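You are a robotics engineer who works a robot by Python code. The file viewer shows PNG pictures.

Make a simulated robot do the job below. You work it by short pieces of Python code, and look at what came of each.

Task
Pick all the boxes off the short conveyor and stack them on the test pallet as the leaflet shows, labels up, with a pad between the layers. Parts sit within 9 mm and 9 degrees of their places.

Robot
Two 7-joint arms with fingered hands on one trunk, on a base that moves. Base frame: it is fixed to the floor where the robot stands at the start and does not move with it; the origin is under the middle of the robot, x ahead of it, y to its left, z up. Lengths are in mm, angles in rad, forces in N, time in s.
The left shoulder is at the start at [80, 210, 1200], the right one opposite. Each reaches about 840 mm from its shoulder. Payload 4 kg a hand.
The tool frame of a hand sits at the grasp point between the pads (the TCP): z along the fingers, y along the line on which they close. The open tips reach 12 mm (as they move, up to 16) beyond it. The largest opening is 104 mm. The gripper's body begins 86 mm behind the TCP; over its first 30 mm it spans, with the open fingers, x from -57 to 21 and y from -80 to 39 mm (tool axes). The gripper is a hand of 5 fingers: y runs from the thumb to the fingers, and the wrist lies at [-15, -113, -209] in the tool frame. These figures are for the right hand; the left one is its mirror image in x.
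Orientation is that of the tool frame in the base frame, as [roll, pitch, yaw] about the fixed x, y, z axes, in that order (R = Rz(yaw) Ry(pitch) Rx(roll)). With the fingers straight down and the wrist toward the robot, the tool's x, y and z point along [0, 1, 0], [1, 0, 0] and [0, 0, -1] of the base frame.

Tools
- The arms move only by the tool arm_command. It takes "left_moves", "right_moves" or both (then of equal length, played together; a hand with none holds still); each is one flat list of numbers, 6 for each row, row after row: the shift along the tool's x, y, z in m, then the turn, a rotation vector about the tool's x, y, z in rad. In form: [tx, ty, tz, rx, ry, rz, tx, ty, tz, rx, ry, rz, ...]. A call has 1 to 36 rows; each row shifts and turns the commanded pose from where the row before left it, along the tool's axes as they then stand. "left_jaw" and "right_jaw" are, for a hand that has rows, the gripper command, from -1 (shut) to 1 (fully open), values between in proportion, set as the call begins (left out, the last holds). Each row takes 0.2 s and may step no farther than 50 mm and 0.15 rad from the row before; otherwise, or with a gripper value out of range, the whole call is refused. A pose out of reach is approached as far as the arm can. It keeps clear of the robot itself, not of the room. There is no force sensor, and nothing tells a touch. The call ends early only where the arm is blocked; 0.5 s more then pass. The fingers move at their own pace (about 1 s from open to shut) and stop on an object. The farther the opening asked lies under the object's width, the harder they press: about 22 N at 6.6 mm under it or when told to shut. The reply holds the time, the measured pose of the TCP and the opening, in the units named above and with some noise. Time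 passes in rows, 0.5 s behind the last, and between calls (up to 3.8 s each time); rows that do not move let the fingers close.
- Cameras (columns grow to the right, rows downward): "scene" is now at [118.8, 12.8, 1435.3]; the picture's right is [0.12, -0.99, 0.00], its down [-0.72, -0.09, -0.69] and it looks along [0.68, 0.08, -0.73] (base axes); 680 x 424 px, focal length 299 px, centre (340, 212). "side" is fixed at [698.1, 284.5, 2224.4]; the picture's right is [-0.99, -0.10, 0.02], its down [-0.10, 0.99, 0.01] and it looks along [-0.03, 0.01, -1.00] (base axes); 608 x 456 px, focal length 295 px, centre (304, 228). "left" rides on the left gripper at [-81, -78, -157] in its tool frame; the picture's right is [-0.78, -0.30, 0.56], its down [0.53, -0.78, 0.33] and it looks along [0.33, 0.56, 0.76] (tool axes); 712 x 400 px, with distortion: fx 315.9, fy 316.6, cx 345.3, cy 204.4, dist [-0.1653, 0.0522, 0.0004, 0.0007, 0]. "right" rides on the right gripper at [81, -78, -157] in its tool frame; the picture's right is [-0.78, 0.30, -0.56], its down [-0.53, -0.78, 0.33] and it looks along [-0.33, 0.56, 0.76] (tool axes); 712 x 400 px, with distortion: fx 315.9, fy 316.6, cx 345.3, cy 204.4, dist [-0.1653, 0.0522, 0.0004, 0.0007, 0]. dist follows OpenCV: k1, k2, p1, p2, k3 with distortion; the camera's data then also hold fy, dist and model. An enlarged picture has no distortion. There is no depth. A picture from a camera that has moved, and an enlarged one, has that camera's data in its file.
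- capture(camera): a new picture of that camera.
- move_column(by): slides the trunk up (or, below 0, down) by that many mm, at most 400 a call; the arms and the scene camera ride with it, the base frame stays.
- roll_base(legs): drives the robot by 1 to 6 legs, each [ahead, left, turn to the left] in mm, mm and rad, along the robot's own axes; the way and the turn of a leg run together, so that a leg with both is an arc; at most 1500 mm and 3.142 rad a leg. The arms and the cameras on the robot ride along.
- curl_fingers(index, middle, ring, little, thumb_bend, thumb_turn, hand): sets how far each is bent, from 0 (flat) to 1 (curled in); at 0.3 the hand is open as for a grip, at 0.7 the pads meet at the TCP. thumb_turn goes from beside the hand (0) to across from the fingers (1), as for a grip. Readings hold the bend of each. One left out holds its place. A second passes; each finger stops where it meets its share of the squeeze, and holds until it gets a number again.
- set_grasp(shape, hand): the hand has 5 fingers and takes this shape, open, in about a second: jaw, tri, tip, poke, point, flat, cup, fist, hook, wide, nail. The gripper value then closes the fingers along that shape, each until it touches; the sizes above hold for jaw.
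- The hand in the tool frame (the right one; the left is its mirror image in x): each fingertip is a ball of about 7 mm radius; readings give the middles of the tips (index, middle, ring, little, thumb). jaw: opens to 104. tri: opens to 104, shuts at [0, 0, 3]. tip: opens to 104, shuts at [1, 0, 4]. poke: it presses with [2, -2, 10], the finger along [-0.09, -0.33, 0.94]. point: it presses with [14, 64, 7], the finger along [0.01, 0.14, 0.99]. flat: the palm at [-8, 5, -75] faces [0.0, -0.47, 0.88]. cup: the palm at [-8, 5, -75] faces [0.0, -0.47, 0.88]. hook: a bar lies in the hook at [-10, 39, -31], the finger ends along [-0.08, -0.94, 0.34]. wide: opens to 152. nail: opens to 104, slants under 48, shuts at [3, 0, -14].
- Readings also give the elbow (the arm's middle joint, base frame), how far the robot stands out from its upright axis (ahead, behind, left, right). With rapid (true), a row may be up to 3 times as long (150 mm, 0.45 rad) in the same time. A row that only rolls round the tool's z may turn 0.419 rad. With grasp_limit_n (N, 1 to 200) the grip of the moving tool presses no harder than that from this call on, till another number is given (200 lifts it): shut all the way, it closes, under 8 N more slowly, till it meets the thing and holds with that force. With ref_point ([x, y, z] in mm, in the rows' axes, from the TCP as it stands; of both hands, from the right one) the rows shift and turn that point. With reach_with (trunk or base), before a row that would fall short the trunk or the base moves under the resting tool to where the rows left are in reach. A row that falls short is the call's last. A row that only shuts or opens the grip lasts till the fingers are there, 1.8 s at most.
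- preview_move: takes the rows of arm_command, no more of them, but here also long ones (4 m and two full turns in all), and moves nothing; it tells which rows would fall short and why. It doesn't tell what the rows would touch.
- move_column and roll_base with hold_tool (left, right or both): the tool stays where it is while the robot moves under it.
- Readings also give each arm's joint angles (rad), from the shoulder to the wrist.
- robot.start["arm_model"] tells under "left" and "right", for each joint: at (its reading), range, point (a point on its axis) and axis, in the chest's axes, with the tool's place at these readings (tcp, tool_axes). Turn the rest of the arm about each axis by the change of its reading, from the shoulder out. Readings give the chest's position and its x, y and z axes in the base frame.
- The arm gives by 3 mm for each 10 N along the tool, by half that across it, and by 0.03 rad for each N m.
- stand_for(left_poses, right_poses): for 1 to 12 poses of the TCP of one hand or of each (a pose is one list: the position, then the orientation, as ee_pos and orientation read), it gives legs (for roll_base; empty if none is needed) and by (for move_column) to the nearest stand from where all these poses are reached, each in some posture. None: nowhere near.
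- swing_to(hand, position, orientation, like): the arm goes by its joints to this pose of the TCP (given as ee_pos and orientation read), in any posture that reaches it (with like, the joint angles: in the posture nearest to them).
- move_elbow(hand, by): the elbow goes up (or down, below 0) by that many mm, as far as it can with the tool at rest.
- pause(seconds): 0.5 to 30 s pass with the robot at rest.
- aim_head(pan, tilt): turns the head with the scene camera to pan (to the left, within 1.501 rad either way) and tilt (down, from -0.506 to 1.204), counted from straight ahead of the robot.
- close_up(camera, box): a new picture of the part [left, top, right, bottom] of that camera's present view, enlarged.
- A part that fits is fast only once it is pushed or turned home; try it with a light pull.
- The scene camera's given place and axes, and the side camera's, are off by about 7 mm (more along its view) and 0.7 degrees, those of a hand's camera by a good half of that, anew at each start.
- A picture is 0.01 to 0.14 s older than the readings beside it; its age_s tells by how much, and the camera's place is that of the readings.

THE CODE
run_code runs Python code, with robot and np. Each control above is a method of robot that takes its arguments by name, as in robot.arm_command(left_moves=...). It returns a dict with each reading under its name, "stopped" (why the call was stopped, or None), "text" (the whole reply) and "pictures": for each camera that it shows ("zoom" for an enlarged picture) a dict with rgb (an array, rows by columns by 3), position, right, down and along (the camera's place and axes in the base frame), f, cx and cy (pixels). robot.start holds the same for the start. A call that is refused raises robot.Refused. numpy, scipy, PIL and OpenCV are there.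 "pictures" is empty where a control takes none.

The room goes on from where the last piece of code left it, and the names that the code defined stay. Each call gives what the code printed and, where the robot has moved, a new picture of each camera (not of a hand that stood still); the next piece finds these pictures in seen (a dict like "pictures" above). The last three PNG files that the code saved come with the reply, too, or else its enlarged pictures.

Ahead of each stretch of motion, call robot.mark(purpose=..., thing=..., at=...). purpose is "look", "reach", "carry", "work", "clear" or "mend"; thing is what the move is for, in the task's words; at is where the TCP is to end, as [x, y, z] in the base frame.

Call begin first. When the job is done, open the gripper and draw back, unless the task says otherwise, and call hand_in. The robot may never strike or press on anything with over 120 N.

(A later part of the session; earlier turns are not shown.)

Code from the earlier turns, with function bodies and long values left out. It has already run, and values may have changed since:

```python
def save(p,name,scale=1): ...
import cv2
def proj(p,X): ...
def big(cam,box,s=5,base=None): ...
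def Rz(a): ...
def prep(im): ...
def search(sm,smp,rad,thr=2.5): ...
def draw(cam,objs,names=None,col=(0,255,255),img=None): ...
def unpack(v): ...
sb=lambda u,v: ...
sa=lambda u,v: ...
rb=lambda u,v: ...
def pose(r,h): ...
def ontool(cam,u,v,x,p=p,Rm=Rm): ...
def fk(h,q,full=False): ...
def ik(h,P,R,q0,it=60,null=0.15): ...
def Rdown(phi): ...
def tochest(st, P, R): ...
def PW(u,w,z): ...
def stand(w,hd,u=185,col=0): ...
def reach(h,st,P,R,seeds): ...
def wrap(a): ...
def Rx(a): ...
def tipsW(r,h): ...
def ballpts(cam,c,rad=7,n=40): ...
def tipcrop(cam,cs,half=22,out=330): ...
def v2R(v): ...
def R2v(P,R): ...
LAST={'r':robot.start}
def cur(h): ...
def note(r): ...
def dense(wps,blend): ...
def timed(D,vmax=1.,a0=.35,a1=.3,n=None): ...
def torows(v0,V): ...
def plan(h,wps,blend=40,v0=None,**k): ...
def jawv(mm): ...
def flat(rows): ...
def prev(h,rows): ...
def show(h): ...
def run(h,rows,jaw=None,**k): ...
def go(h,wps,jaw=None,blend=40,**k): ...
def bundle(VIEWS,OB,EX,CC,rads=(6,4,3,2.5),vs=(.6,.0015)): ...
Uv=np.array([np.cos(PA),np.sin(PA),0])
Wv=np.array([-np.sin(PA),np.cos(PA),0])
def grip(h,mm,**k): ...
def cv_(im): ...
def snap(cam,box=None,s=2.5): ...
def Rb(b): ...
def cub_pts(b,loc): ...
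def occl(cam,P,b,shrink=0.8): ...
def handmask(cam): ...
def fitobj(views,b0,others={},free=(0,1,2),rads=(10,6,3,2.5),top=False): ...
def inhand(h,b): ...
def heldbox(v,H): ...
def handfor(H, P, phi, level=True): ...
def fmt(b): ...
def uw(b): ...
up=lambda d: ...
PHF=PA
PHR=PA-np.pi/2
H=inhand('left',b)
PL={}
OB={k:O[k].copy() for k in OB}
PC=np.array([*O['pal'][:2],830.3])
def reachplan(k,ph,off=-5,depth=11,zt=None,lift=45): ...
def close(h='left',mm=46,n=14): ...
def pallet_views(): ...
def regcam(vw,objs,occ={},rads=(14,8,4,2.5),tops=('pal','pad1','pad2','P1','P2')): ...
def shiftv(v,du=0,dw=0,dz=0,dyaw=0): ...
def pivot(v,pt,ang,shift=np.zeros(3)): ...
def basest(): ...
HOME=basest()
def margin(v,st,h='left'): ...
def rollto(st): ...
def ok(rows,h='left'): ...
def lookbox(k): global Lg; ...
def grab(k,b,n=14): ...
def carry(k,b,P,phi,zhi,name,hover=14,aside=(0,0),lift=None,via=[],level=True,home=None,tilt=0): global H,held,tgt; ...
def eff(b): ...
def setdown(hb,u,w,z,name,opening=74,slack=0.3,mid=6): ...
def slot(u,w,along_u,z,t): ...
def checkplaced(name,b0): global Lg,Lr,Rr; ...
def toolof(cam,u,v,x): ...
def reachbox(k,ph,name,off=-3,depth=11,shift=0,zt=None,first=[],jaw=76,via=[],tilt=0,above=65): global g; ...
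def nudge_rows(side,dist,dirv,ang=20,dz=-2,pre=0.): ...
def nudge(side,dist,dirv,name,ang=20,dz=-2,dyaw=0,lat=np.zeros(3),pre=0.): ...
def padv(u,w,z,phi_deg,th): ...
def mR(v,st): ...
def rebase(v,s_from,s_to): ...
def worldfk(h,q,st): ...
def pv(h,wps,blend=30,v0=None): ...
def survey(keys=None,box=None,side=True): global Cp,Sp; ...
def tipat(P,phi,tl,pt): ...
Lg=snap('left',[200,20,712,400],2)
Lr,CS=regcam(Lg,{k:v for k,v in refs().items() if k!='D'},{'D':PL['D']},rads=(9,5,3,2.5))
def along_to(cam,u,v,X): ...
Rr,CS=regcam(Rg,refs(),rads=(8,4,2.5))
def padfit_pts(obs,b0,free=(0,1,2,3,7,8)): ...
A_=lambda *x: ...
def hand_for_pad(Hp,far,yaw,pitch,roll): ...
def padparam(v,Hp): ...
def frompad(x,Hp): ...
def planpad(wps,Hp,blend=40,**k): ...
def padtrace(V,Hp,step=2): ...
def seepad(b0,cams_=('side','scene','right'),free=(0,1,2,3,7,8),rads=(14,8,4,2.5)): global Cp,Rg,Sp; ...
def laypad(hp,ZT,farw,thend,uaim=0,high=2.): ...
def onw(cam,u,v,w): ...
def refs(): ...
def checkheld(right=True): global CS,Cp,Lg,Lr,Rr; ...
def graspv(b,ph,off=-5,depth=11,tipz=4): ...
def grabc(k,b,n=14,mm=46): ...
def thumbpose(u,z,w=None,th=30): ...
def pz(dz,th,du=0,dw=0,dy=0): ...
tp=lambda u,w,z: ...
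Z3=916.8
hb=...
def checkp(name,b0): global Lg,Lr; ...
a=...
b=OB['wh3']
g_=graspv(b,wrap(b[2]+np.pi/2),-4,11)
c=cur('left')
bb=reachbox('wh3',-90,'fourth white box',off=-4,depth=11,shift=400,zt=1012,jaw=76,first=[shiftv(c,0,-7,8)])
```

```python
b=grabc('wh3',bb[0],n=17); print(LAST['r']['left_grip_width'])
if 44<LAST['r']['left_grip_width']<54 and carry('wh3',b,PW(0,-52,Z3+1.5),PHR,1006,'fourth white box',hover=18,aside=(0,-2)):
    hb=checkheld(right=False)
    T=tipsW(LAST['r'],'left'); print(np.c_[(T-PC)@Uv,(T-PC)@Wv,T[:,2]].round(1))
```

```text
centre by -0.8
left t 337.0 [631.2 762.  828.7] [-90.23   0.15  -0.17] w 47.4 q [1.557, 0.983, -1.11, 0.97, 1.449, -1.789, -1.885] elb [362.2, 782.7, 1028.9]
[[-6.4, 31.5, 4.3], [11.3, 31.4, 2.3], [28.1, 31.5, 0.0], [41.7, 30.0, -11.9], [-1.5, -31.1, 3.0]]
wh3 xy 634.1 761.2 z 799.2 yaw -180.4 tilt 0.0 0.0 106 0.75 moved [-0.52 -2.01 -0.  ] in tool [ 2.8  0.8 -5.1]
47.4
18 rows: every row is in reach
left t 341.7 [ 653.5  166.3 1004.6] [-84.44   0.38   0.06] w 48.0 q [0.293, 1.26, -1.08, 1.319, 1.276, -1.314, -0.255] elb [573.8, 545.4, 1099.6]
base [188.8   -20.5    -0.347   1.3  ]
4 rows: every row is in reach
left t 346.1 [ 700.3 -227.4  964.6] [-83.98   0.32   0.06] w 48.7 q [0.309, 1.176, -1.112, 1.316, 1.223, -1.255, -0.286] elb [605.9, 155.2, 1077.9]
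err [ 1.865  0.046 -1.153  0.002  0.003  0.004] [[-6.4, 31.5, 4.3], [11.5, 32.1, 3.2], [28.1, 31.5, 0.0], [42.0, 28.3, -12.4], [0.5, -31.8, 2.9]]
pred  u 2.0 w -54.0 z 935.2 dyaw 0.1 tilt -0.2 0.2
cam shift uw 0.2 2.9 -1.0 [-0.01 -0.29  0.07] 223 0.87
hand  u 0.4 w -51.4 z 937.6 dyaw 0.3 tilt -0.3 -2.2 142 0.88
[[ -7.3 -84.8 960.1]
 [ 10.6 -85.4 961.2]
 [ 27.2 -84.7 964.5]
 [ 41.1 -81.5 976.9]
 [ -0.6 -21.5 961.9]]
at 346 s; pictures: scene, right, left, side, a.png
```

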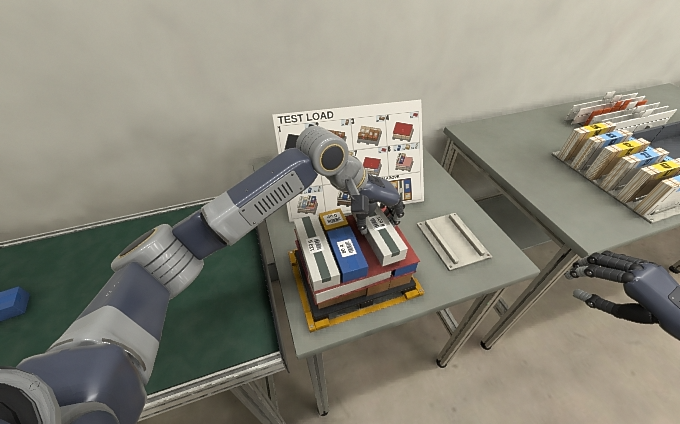

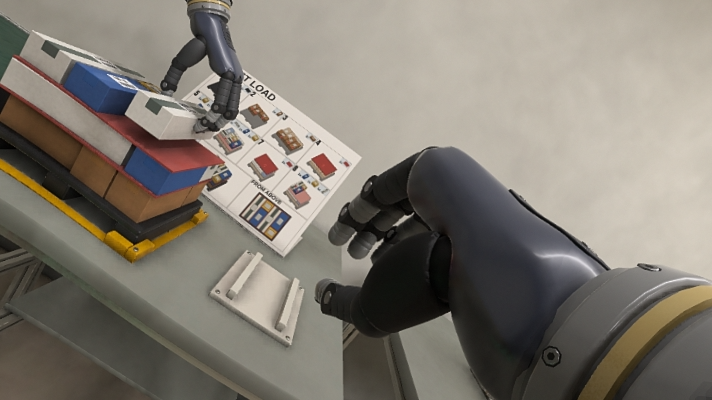

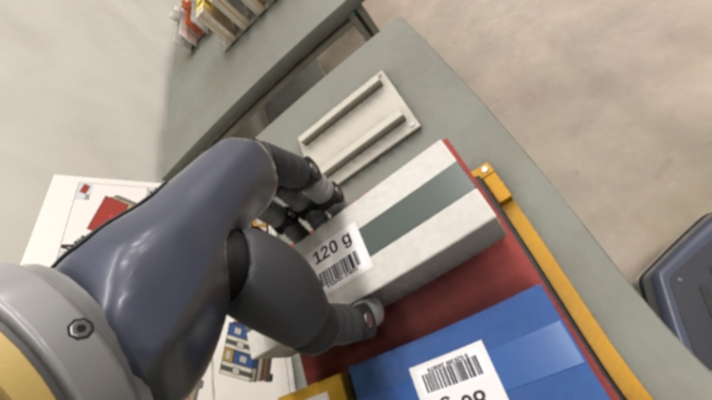

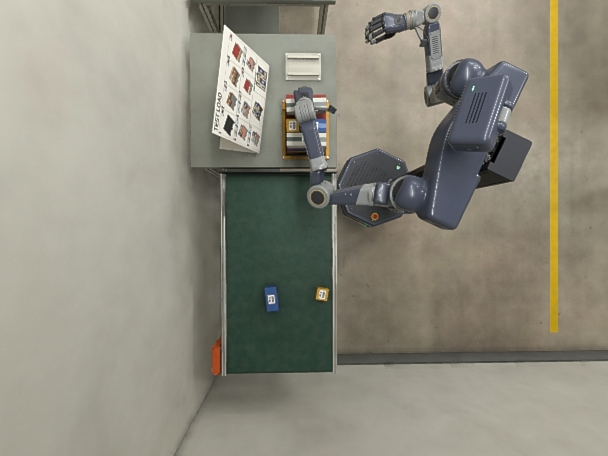

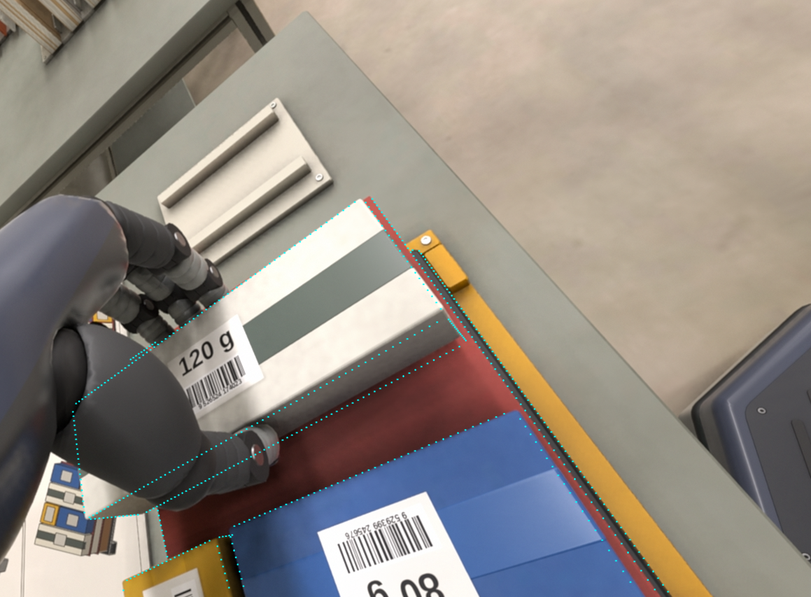

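```python
best=[]
for dy in (0,1.5,3):
  for dz in (0,-2):
    b0=heldbox(cur('left'),H); b0[[0,1,3]]+=CS[:3]; b0[2]+=np.radians(dy); b0[3]+=dz
    bq,n,f=fitobj([Lr],b0,others=PL,free=(0,1,2,3,7,8),rads=(14,8,4,2.5)); print(dy,dz,uw(bq),n,f); best.append((n*f,bq))
hb=max(best,key=lambda x:x[0])[1]
Sp=cv_(big('side',[272,80,340,168],5)); Cp,_=regcam(cv_(big('scene',[280,190,440,340],4)),refs(),{'h':hb},rads=(6,3,2.5))
bq,n,f=fitobj([Lr,Cp],hb,others=PL,free=(0,1,2,3,7,8),rads=(6,4,2.5)); print('with scene',uw(bq),n,f)
save(draw(Lr,{**refs(),'h':hb}),'a.png'); save(draw(Cp,{**refs(),'h':bq}),'b.png',1.3)
```

```text
0 0 u 1.3 w -53.6 z 934.4 dyaw 1.9 tilt -0.2 -0.0 176 0.91
0 -2 u 1.4 w -53.6 z 934.4 dyaw 1.9 tilt -0.2 -0.0 177 0.93
1.5 0 u 1.3 w -53.6 z 934.4 dyaw 1.9 tilt -0.2 -0.0 176 0.91
1.5 -2 u 1.3 w -53.6 z 934.4 dyaw 1.9 tilt -0.2 -0.0 176 0.91
3 0 u 1.3 w -53.6 z 934.4 dyaw 1.9 tilt -0.2 -0.0 176 0.91
3 -2 u 1.4 w -53.5 z 934.6 dyaw 1.9 tilt -0.2 0.1 180 0.91
cam shift uw 2.9 0.1 1.2 [-0.11  0.27  0.07] 1311 0.83
with scene u 1.2 w -53.0 z 935.4 dyaw 1.7 tilt -0.5 -0.7 398 0.69
at 346 s; pictures: a.png, b.png
```

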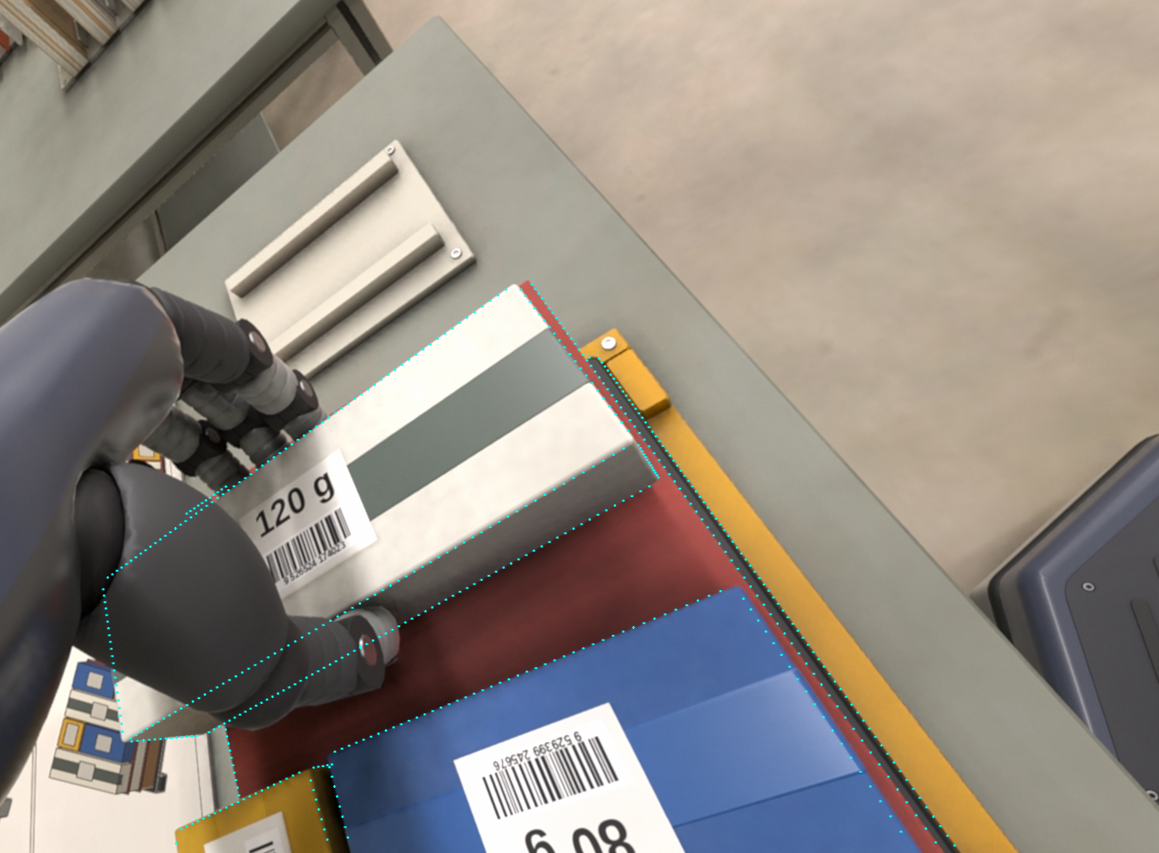

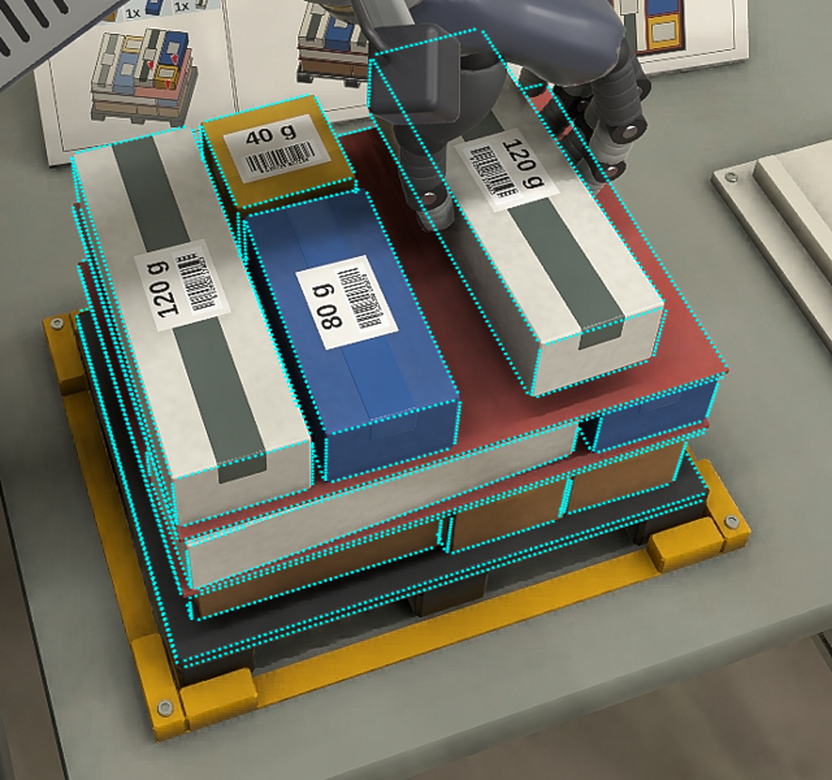

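```python
setdown(hb,0.,-51.8,Z3,'fourth white box',opening=57,slack=0.)
a=checkp('w32',slot(0,-51.8,True,Z3,'wh'))
```

```text
move -1.4 1.9 -17.6 -1.9
left t 347.1 [ 698.6 -225.5  948.2] [-85.7    0.03  -0.06] w 48.7 q [0.316, 1.136, -1.121, 1.307, 1.225, -1.232, -0.344] elb [603.6, 156.4, 1067.0]
err [-0.153  0.18   1.248  0.003 -0.005 -0.002]
left t 348.2 [ 698.6 -225.6  947.9] [-85.7   -0.09  -0.06] w 57.0 q [0.316, 1.136, -1.121, 1.307, 1.225, -1.232, -0.344] elb [602.6, 159.6, 1065.2]
[[-5.8, 35.8, 4.1], [10.7, 34.6, 2.6], [28.1, 36.3, 0.1], [42.6, 37.0, -11.6], [-0.1, -36.2, 4.1]] [0.48, 0.48, 0.48, 0.49, 0.48, 1.0]
cam shift uw 0.1 3.0 -0.3 [-0.06 -0.16  0.15] 245 0.9
hand  u -0.1 w -51.8 z 916.8 dyaw 0.0 174 0.9
[[ -9.1 -84.  943.6]
 [  7.4 -83.2 945. ]
 [ 24.8 -85.4 947.5]
 [ 39.2 -86.4 959.2]
 [ -1.6 -12.2 943.4]]
at 348 s; pictures: scene, left, side, a.png
```

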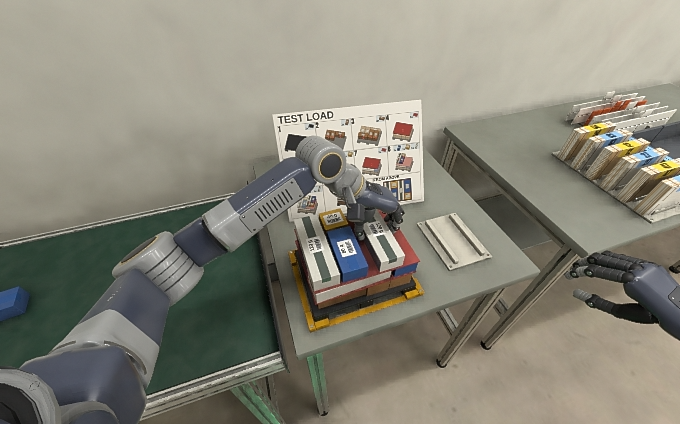

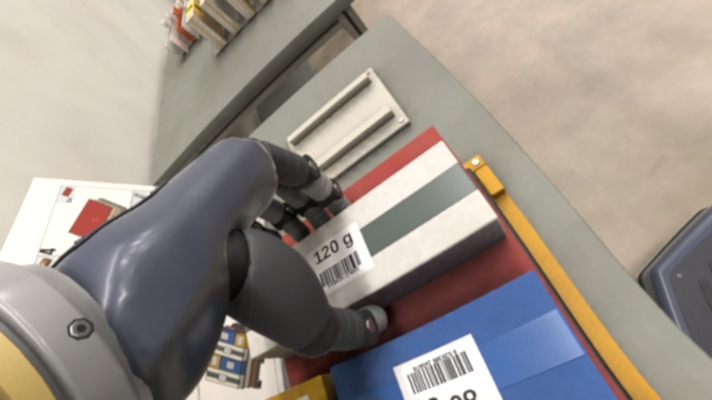

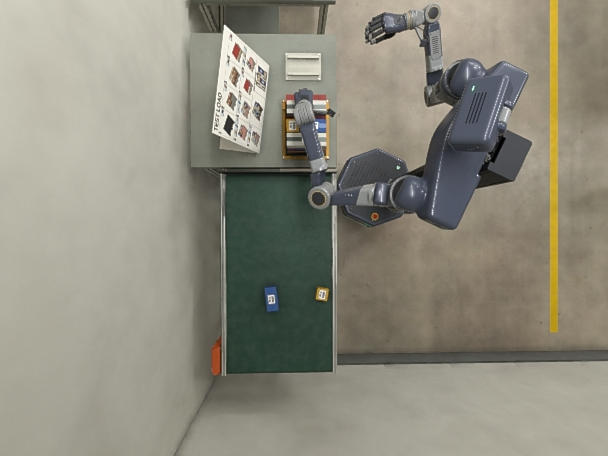

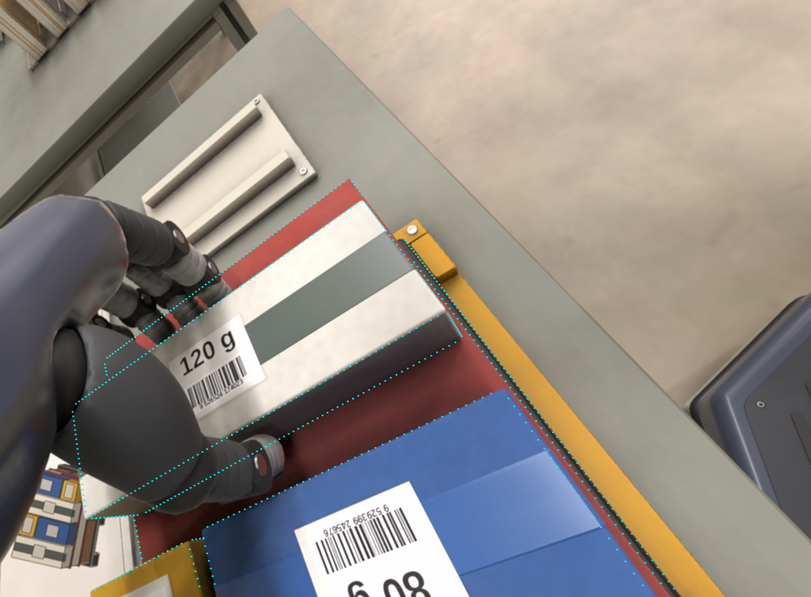

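```python
if nudge('fingers',23.2,Wv,'fourth white box',ang=20,dz=-3,dyaw=0.,pre=.3):
    a=checkp('w32',slot(0,-29.5,True,Z3,'wh'))
b=OB['ye3']; print(np.degrees(b[2]))
for ph in (b[2]-np.pi/2,):
    g_=graspv(b,wrap(ph),-3,11); print(g_,np.degrees(g_[3]))
    for s in (0,60,120,180,240,300,360):
        st=HOME+np.r_[s*Wv[:2],0,0]; print(s,st[:2].round(),round(margin(g_,st),2),round(margin(g_+up(65),st),2))
```

```text
7 rows: every row is in reach
left t 350.0 [ 694.  -205.6  957. ] [-85.95  20.14  -0.06] w 57.3 q [0.152, 1.33, -1.19, 1.11, 1.258, -1.504, -0.278] elb [621.4, 109.4, 1122.9]
[-2.497 -0.191  0.068 -0.004  0.004 -0.   ]
cam shift uw 1.0 0.9 -1.0 [-0.35 -0.39 -0.03] 441 0.76
hand  u 0.5 w -30.5 z 916.8 dyaw -1.7 113 0.9
[[-10.8 -62.2 939.8]
 [  6.4 -62.6 940. ]
 [ 23.  -65.  943.3]
 [ 36.5 -71.3 954.6]
 [ -3.1   5.2 964.6]]
85.5316834909917
[543.913 594.955 826.629  -0.078   0.      0.   ] -4.468316509008297
0 [186. -18.] 0.3 0.18
60 [179.  42.] 0.26 0.12
120 [173. 102.] 0.24 0.09
180 [167. 161.] 0.27 0.09
240 [161. 221.] 0.35 0.13
300 [155. 281.] 0.47 0.21
360 [149. 340.] 0.39 0.25
at 350 s; pictures: scene, left, side, a.png
```

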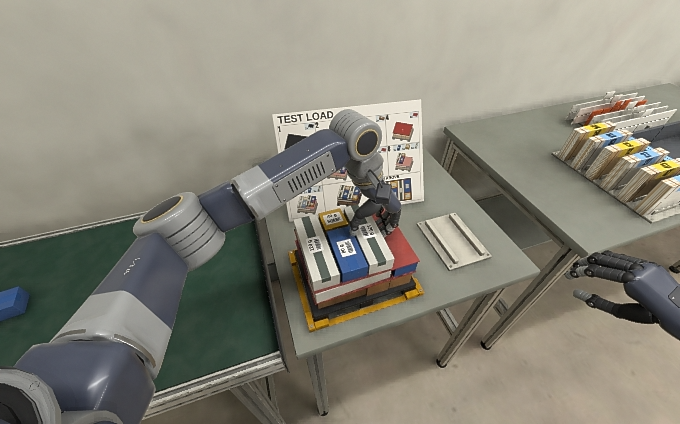

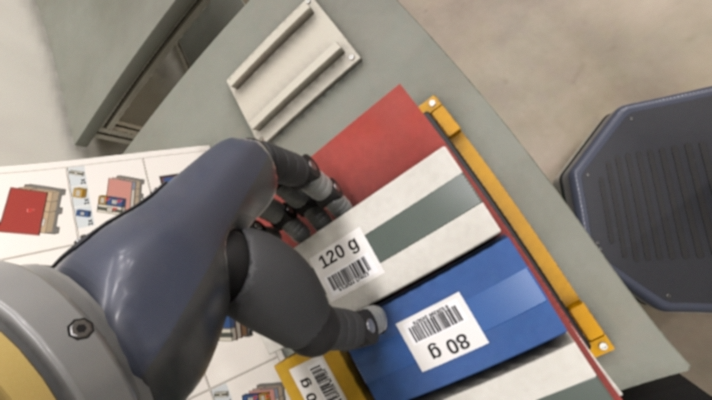

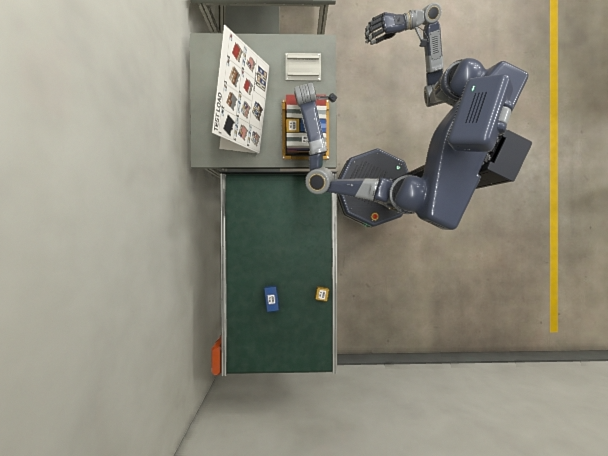

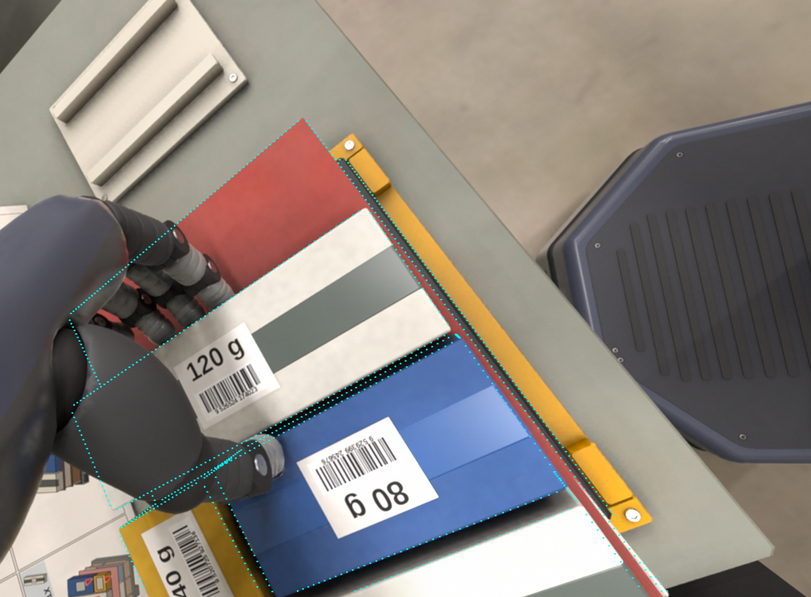

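```python
PL['w32']=a.copy(); ROLL=7
b=OB['ye3']; g_=graspv(b,wrap(b[2]-np.pi/2),-11,11); print(g_)
t_=np.r_[PW(-59,-98,Z3+27.5),PHF-np.radians(2),0,np.radians(7)]
print('margins',margin(g_,HOME),margin(g_+up(65),HOME),margin(t_,HOME),margin(t_+up(60),HOME))
c=cur('left'); a_=c.copy(); a_[2]=1012; b_=g_.copy(); b_[2]=915
for via in ([],[np.r_[660,150,990,-.6,0.1,0.05]]):
    print(pv('left',[shiftv(c,0,-7,8),a_]+via+[b_,g_]))
# there and back again
V=timed(dense([c,a_,np.r_[660,150,990,-.6,0.1,0.05],b_,g_,g_+up(85),np.r_[630,100,1000,g_[3:]],t_+up(60),t_],40),vmax=2.5,a0=1,a1=1); print(len(V)); print(prev('left',torows(c,V)))
```

```text
[543.29  586.979 826.629  -0.078   0.      0.122]
margins 0.3423136426829092 0.20554418926430484 0.17045847895619293 0.1603699979667177
(23, 'every row is in reach')
(24, 'every row is in reach')
19
every row is in reach
left fingertips at the last pose, as now bent (base frame): [[684.0, -281.0, 940.0], [683.0, -264.0, 942.0], [682.0, -247.0, 948.0], [683.0, -235.0, 962.0], [612.0, -280.0, 942.0]]
at 350 s; pictures: scene, side
```

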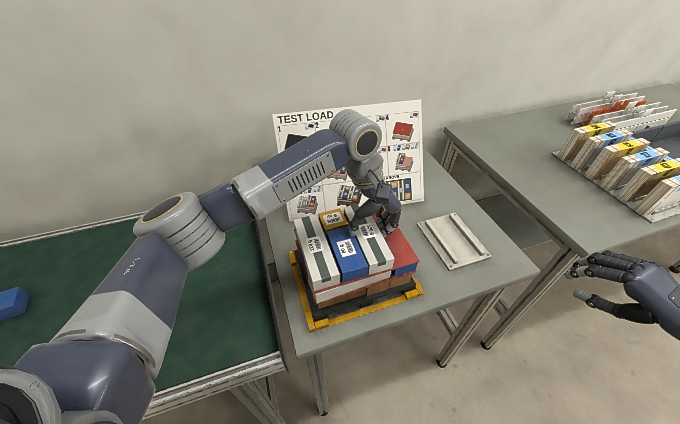

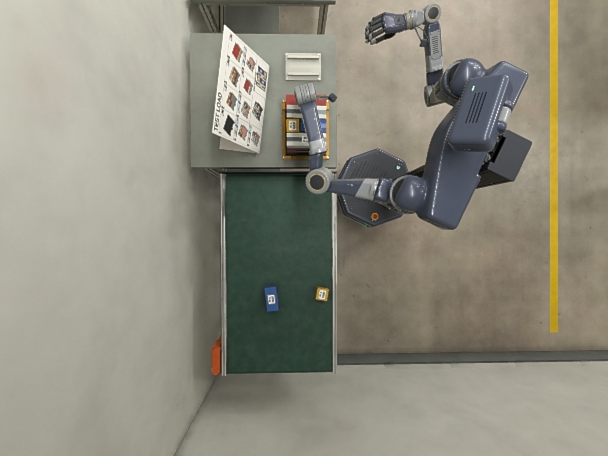

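```python
Sq=cv_(big('side',[305,275,345,315],6)); im=Sq['rgb'].copy()
for x in range(460,560,20):
    for z,col in ((800,(0,255,255)),):
        q=proj(Sq,[[x,640,z]])[0]; cv2.circle(im,(int(q[0]),int(q[1])),1,col,-1); cv2.putText(im,str(x),(int(q[0])-8,int(q[1])+8+(x//20%2)*8),0,.25,(255,255,0),1)
save(im,'a.png',3)
Cq=cv_(big('scene',[190,300,310,400],6)); im=Cq['rgb'].copy()
print(Cq['position'])
save(im,'b.png',1.3)
Rq=cv_(big('right',[0,0,80,80],5)); save(Rq,'c.png')
```

```text
[ 298.023  -49.26  1450.607]
at 350 s; pictures: a.png, b.png, c.png
```

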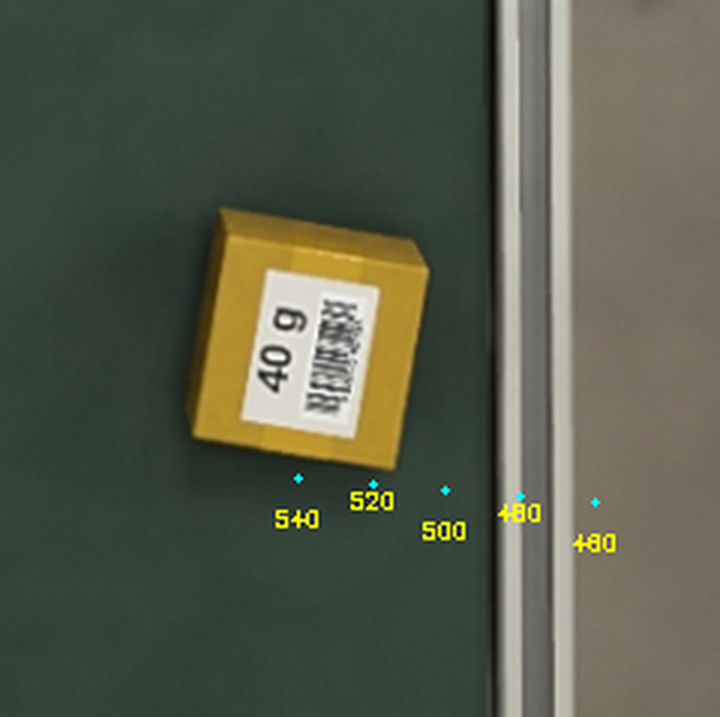

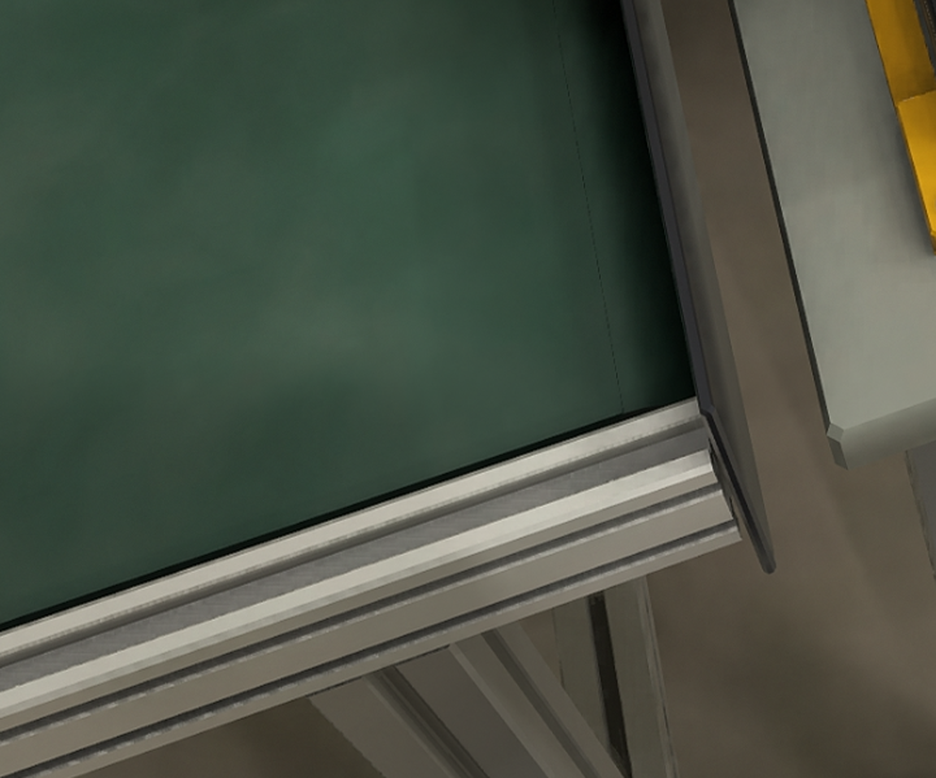

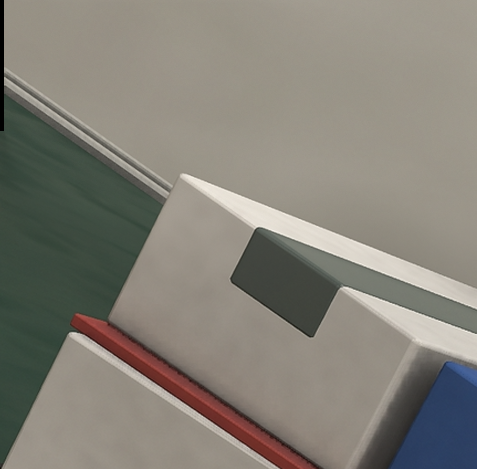

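```python
c=cur('left')
bb=reachbox('ye3',-4,'fourth yellow box',off=-11,depth=11,shift=0,zt=1012,jaw=76,first=[shiftv(c,0,-7,8)],via=[np.r_[650,150,995,-.65,0.1,0.05]])
if bb is not None: survey(['y31','w31','b31','w32'])
```

```text
24 rows: every row is in reach
left t 356.0 [543.7 586.1 826. ] [-4.51  0.02  6.82] w 77.5 q [1.639, 0.621, 0.108, 1.192, 0.567, -1.609, -1.421] elb [380.2, 301.7, 945.0]
err [ 0.41  -0.879 -0.629 -0.001  0.    -0.003]
ye3 xy 543.3 600.5 z 799.2 yaw 85.1 tilt 0.0 0.0 96 0.8 moved [-0.8   2.59 -0.01] in tool [15.2 -1.5 -5.9]
cam shift uw 0.6 -1.3 -2.3 [-0.03 -0.01  0.1 ] 160 0.96
y31 u 59.9 w 28.5 z 916.8 dyaw 0.5 176 0.93
w31 u 1.2 w 87.7 z 916.8 dyaw -0.4 482 0.81
b31 u -28.4 w 27.9 z 916.8 dyaw -1.1 344 0.92
w32 u 0.5 w -30.0 z 916.8 dyaw -1.6 361 0.94
at 356 s; pictures: scene, left, side, a.png, b.png, c.png
```

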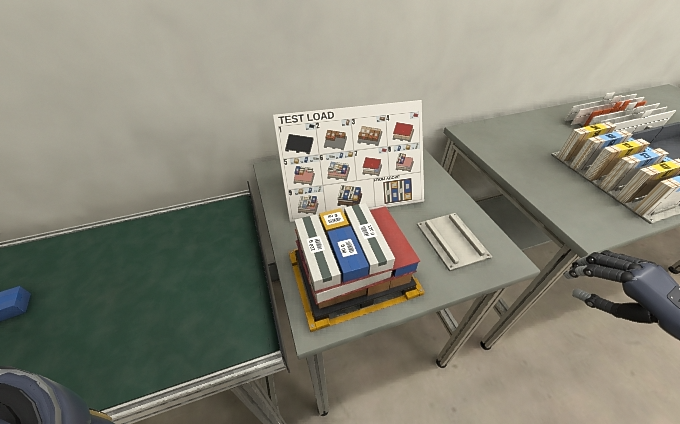

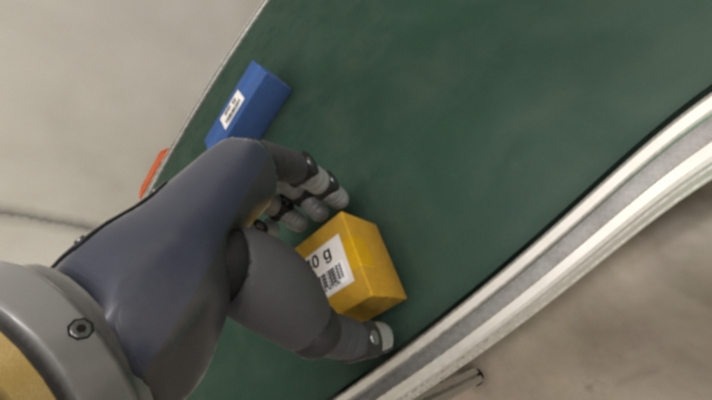

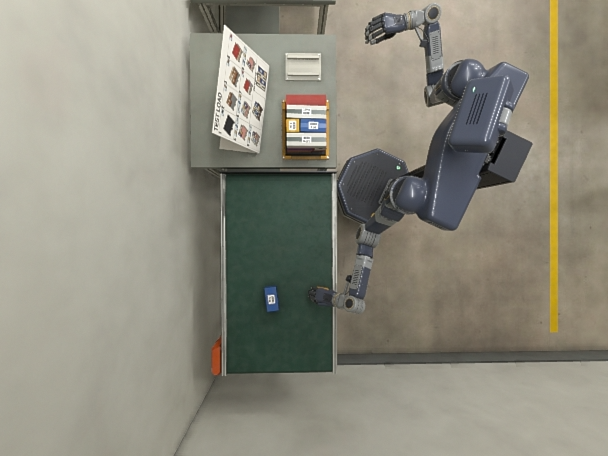

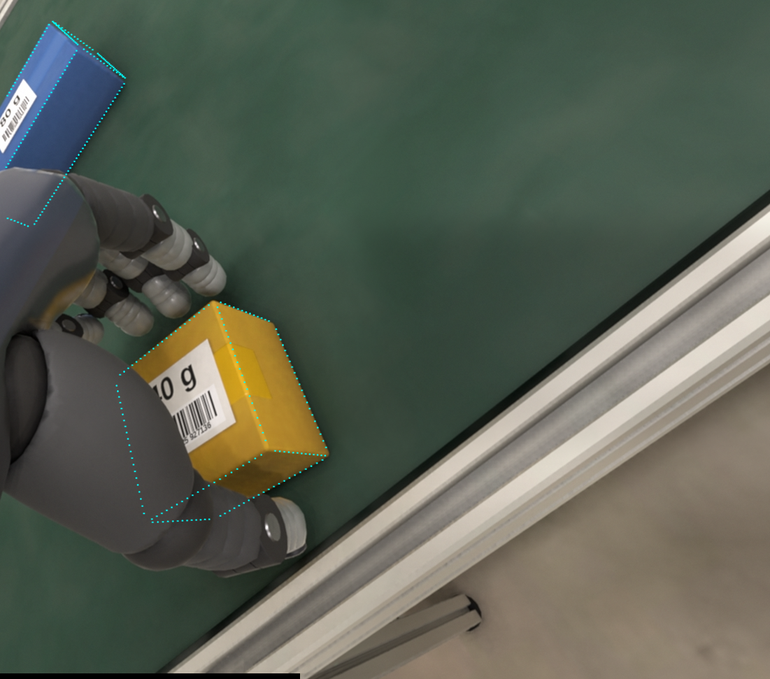

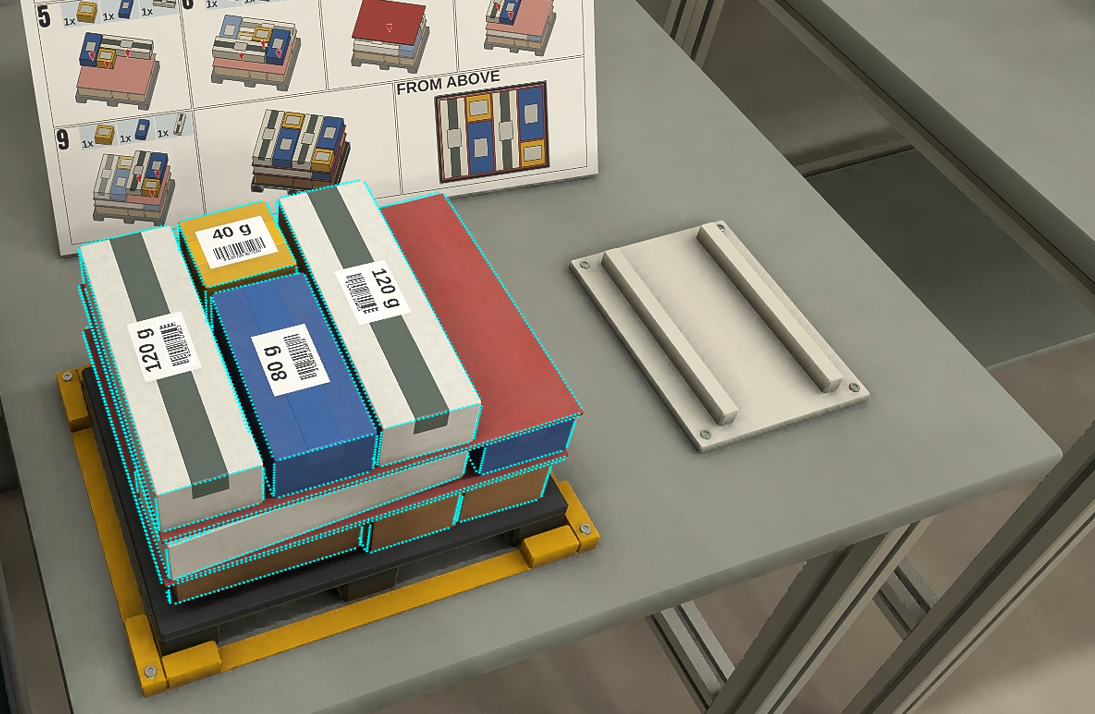

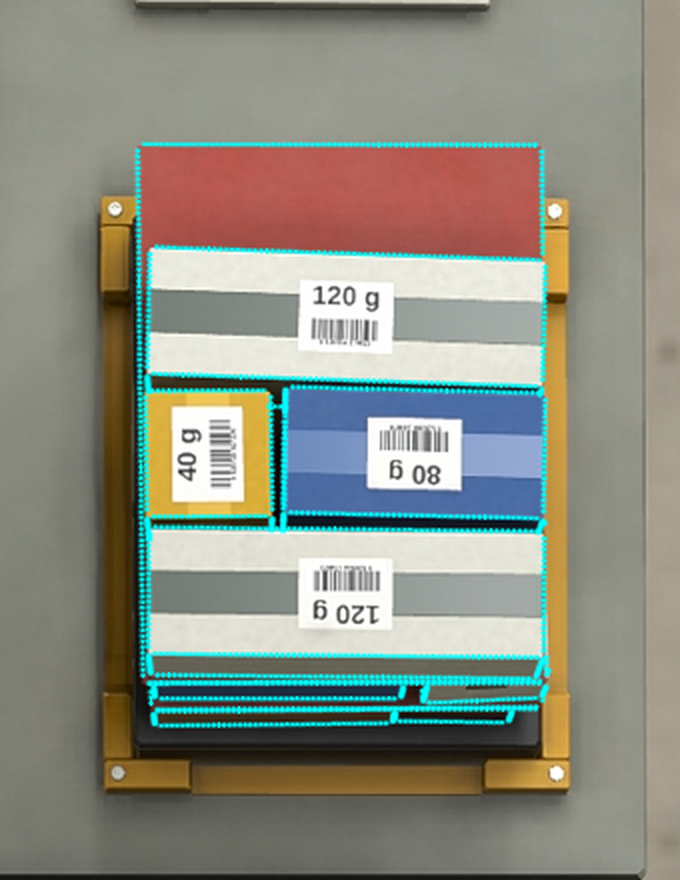

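```python
b=grabc('ye3',bb[0],n=12); print(LAST['r']['left_grip_width']); ROLL=0
if 44<LAST['r']['left_grip_width']<54:
    c=cur('left')
    if carry('ye3',b,PW(-59,-88,Z3+1.5),PHF,1005,'fourth yellow box',hover=18,aside=(0,-4),via=[np.r_[620,120,1000,c[3:]]]):
        hb=checkheld(right=False)
        T=tipsW(LAST['r'],'left'); print(np.c_[(T-PC)@Uv,(T-PC)@Wv,T[:,2]].round(1))
```

```text
centre by -1.5
left t 357.5 [543.6 586.4 826. ] [-4.51  0.02  6.82] w 47.3 q [1.639, 0.623, 0.108, 1.19, 0.567, -1.611, -1.421] elb [378.1, 302.8, 943.8]
[[-6.0, 31.1, 4.6], [11.8, 30.8, 3.5], [27.6, 29.6, 0.1], [42.7, 28.0, -12.4], [-0.6, -34.1, 2.2]]
ye3 xy 543.8 600.2 z 799.2 yaw 87.2 tilt 0.0 0.0 87 0.76 moved [ 0.45 -0.37  0.04] in tool [14.5 -0.9 -5.9]
47.3
25 rows: every row is in reach
left t 363.7 [ 649.5 -284.9  961.7] [ 4.28 -0.2   6.99] w 46.8 q [-0.271, 1.606, -1.74, 1.082, 1.066, -1.672, 1.735] elb [588.3, -7.1, 1213.9]
err [ 1.152  0.43  -1.353  0.003 -0.004  0.003] [[-5.9, 29.1, 4.4], [11.2, 29.3, 3.7], [27.6, 29.6, 0.1], [41.9, 25.8, -12.1], [-0.3, -34.9, 2.7]]
pred  u -57.7 w -91.6 z 935.0 dyaw 0.2 tilt -0.2 -0.2
cam shift uw 0.2 2.7 0.5 [-0.33 -0.12 -0.02] 982 0.74
hand  u -59.0 w -91.7 z 934.2 dyaw -0.5 tilt 0.6 3.5 94 0.9
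[[ -28.4 -111.5  956.7]
 [ -27.7  -94.6  959.5]
 [ -27.   -78.8  965.1]
 [ -30.6  -66.   978.9]
 [ -92.2 -104.5  958.9]]
at 364 s; pictures: scene, left, side, a.png
```

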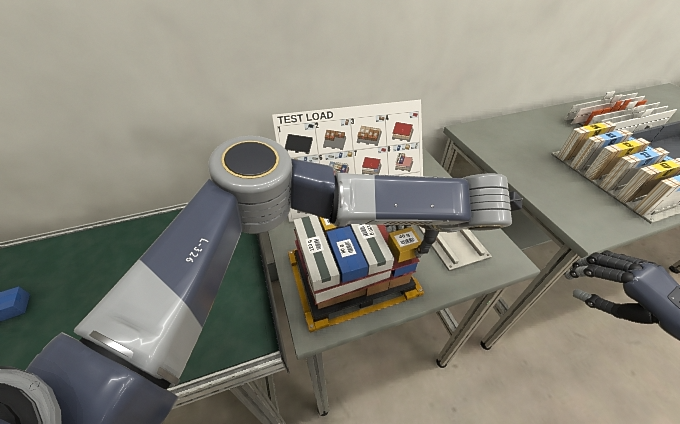

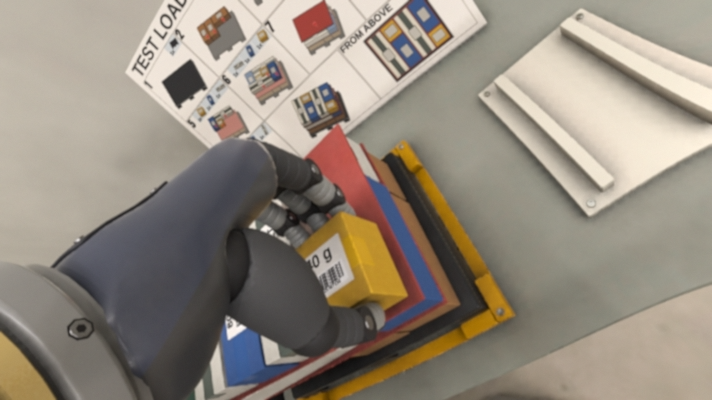

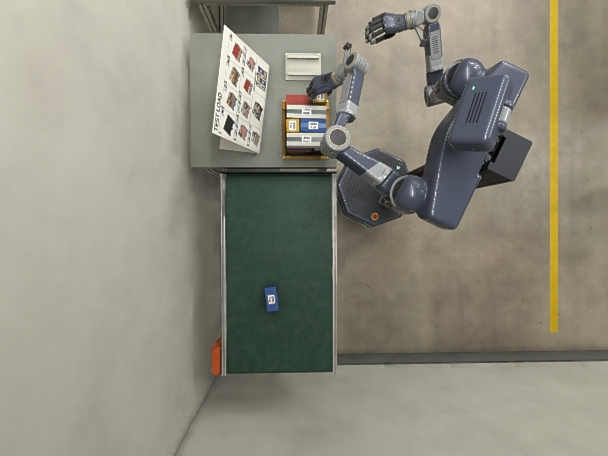

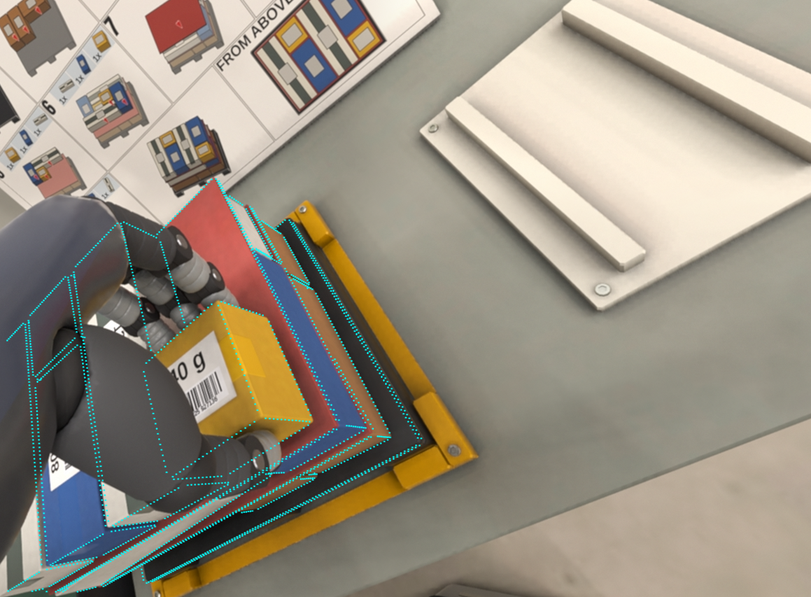

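```python
setdown(hb,-58.8,-87.3,Z3,'fourth yellow box',opening=68,slack=0.)
a=checkp('y32',slot(-58.8,-87.3,False,Z3,'ye'))
b=OB['bl3']; g_=graspv(b,wrap(b[2]-np.pi/2),-4,11); print(g_,np.degrees(g_[3]))
for s in (0,60,100,140,180,240):
    st=HOME+np.r_[s*Wv[:2],0,0]; print(s,st[:2].round(),round(margin(g_,st),2),round(margin(g_+up(65),st),2))
```

```text
move -0.1 3.0 -17.4 0
left t 364.8 [ 648.3 -283.   944.9] [ 4.06 -0.15  6.88] w 47.3 q [-0.267, 1.573, -1.752, 1.084, 1.044, -1.651, 1.751] elb [591.8, -6.7, 1202.9]
err [-0.824 -1.031  0.588 -0.004  0.001 -0.002]
left t 366.3 [ 648.3 -282.8  944.7] [ 4.08 -0.03  6.88] w 69.0 q [-0.267, 1.573, -1.752, 1.084, 1.044, -1.653, 1.751] elb [591.8, -6.7, 1202.9]
[[-6.8, 40.9, 4.1], [11.8, 40.9, 4.9], [28.0, 41.3, -0.2], [42.0, 42.7, -12.9], [0.1, -42.1, 3.1]] [0.44, 0.44, 0.44, 0.45, 0.44, 0.99]
cam shift uw -0.3 1.9 0.1 [-0.43 -0.14  0.02] 863 0.72
hand  u -57.7 w -88.5 z 916.8 dyaw -0.7 96 0.79
[[ -17.9 -108.8  940. ]
 [ -17.3  -90.3  941.4]
 [ -16.5  -74.8  948.4]
 [ -14.7  -62.5  962.7]
 [-100.6  -99.7  941.7]]
[780.384 637.718 826.618   0.213   0.      0.   ] 12.192413694193926
0 [186. -18.] -1 0.18
60 [179.  42.] 0.53 0.61
100 [175.  82.] 0.65 0.64
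140 [171. 122.] 0.69 0.68
180 [167. 161.] 0.73 0.66
240 [161. 221.] 0.78 0.64
at 366 s; pictures: scene, left, side, a.png
```

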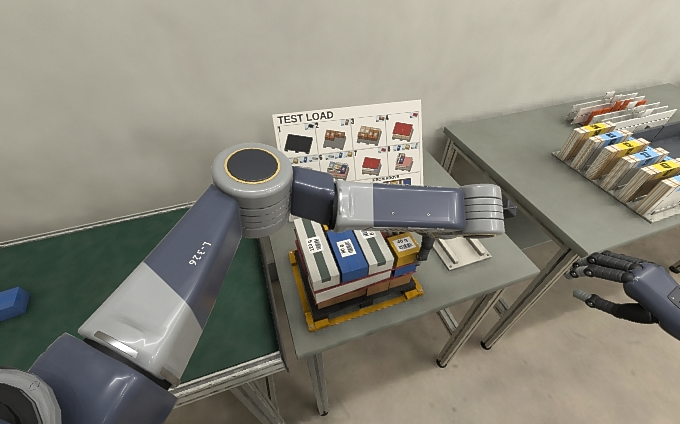

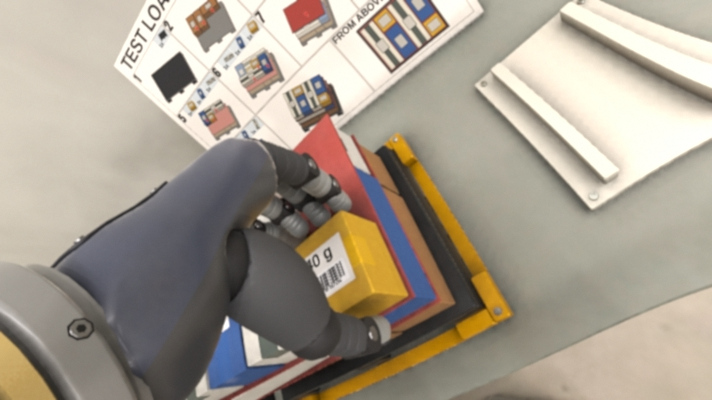

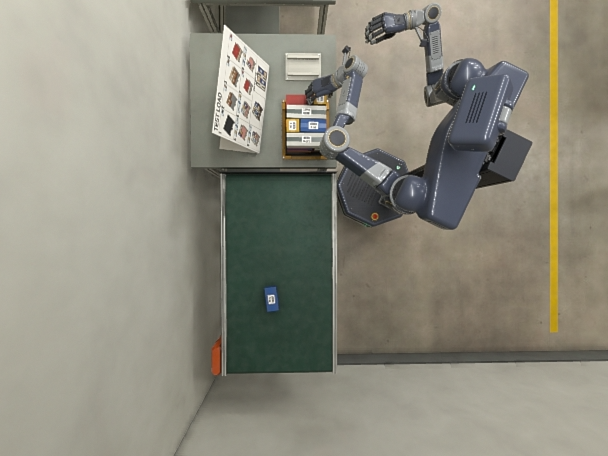

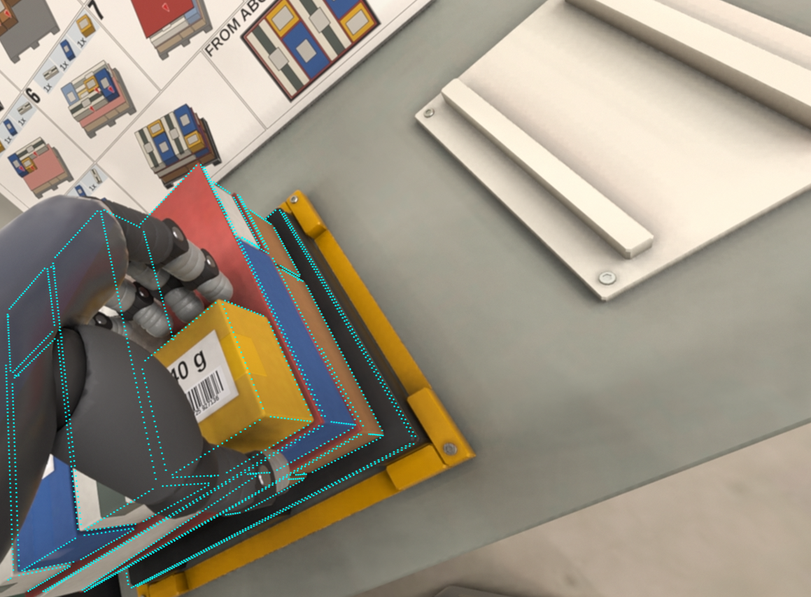

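```python
PL['y32']=a.copy()
bb=reachbox('bl3',12,'fourth blue box',off=-4,depth=11,shift=100,zt=1005,jaw=76,via=[np.r_[680,0,1000,.1,0,0.04]])
if bb is not None: survey(['y31','w31','b31','w32','y32'])
```

```text
22 rows: every row is in reach
left t 371.1 [792.9 537.2 889.4] [11.99 -0.03 -0.11] w 76.8 q [1.644, 1.435, -1.73, 0.915, 1.702, -0.728, -0.234] elb [397.0, 438.9, 1162.6]
base [173.8    79.3    -0.355  -0.8  ]
5 rows: every row is in reach
left t 374.7 [780.6 637.6 828.7] [12.1  -0.03  0.  ] w 76.8 q [1.607, 1.311, -1.751, 0.829, 1.679, -0.635, -0.297] elb [393.3, 536.1, 1128.6]
err [ 0.216 -0.118  2.082 -0.002 -0.001  0.   ]
bl3 xy 780.1 642.2 z 799.2 yaw 102.5 tilt 0.0 0.0 133 0.98 moved [0.6  0.56 0.  ] in tool [ 4.6  0.5 -4.9]
cam shift uw 1.6 -2.5 -3.0 [ 0.01 -0.02  0.01] 160 0.91
y31 u 60.0 w 27.8 z 916.8 dyaw 0.4 169 0.76
w31 u 1.5 w 86.9 z 916.8 dyaw -0.5 484 0.58
b31 u -28.2 w 27.1 z 916.8 dyaw -1.1 310 0.75
w32 u 0.7 w -30.5 z 916.8 dyaw -1.6 356 0.83
y32 u -58.3 w -90.8 z 916.8 dyaw 0.0 227 0.84
at 375 s; pictures: scene, right, left, side, a.png, b.png, c.png
```

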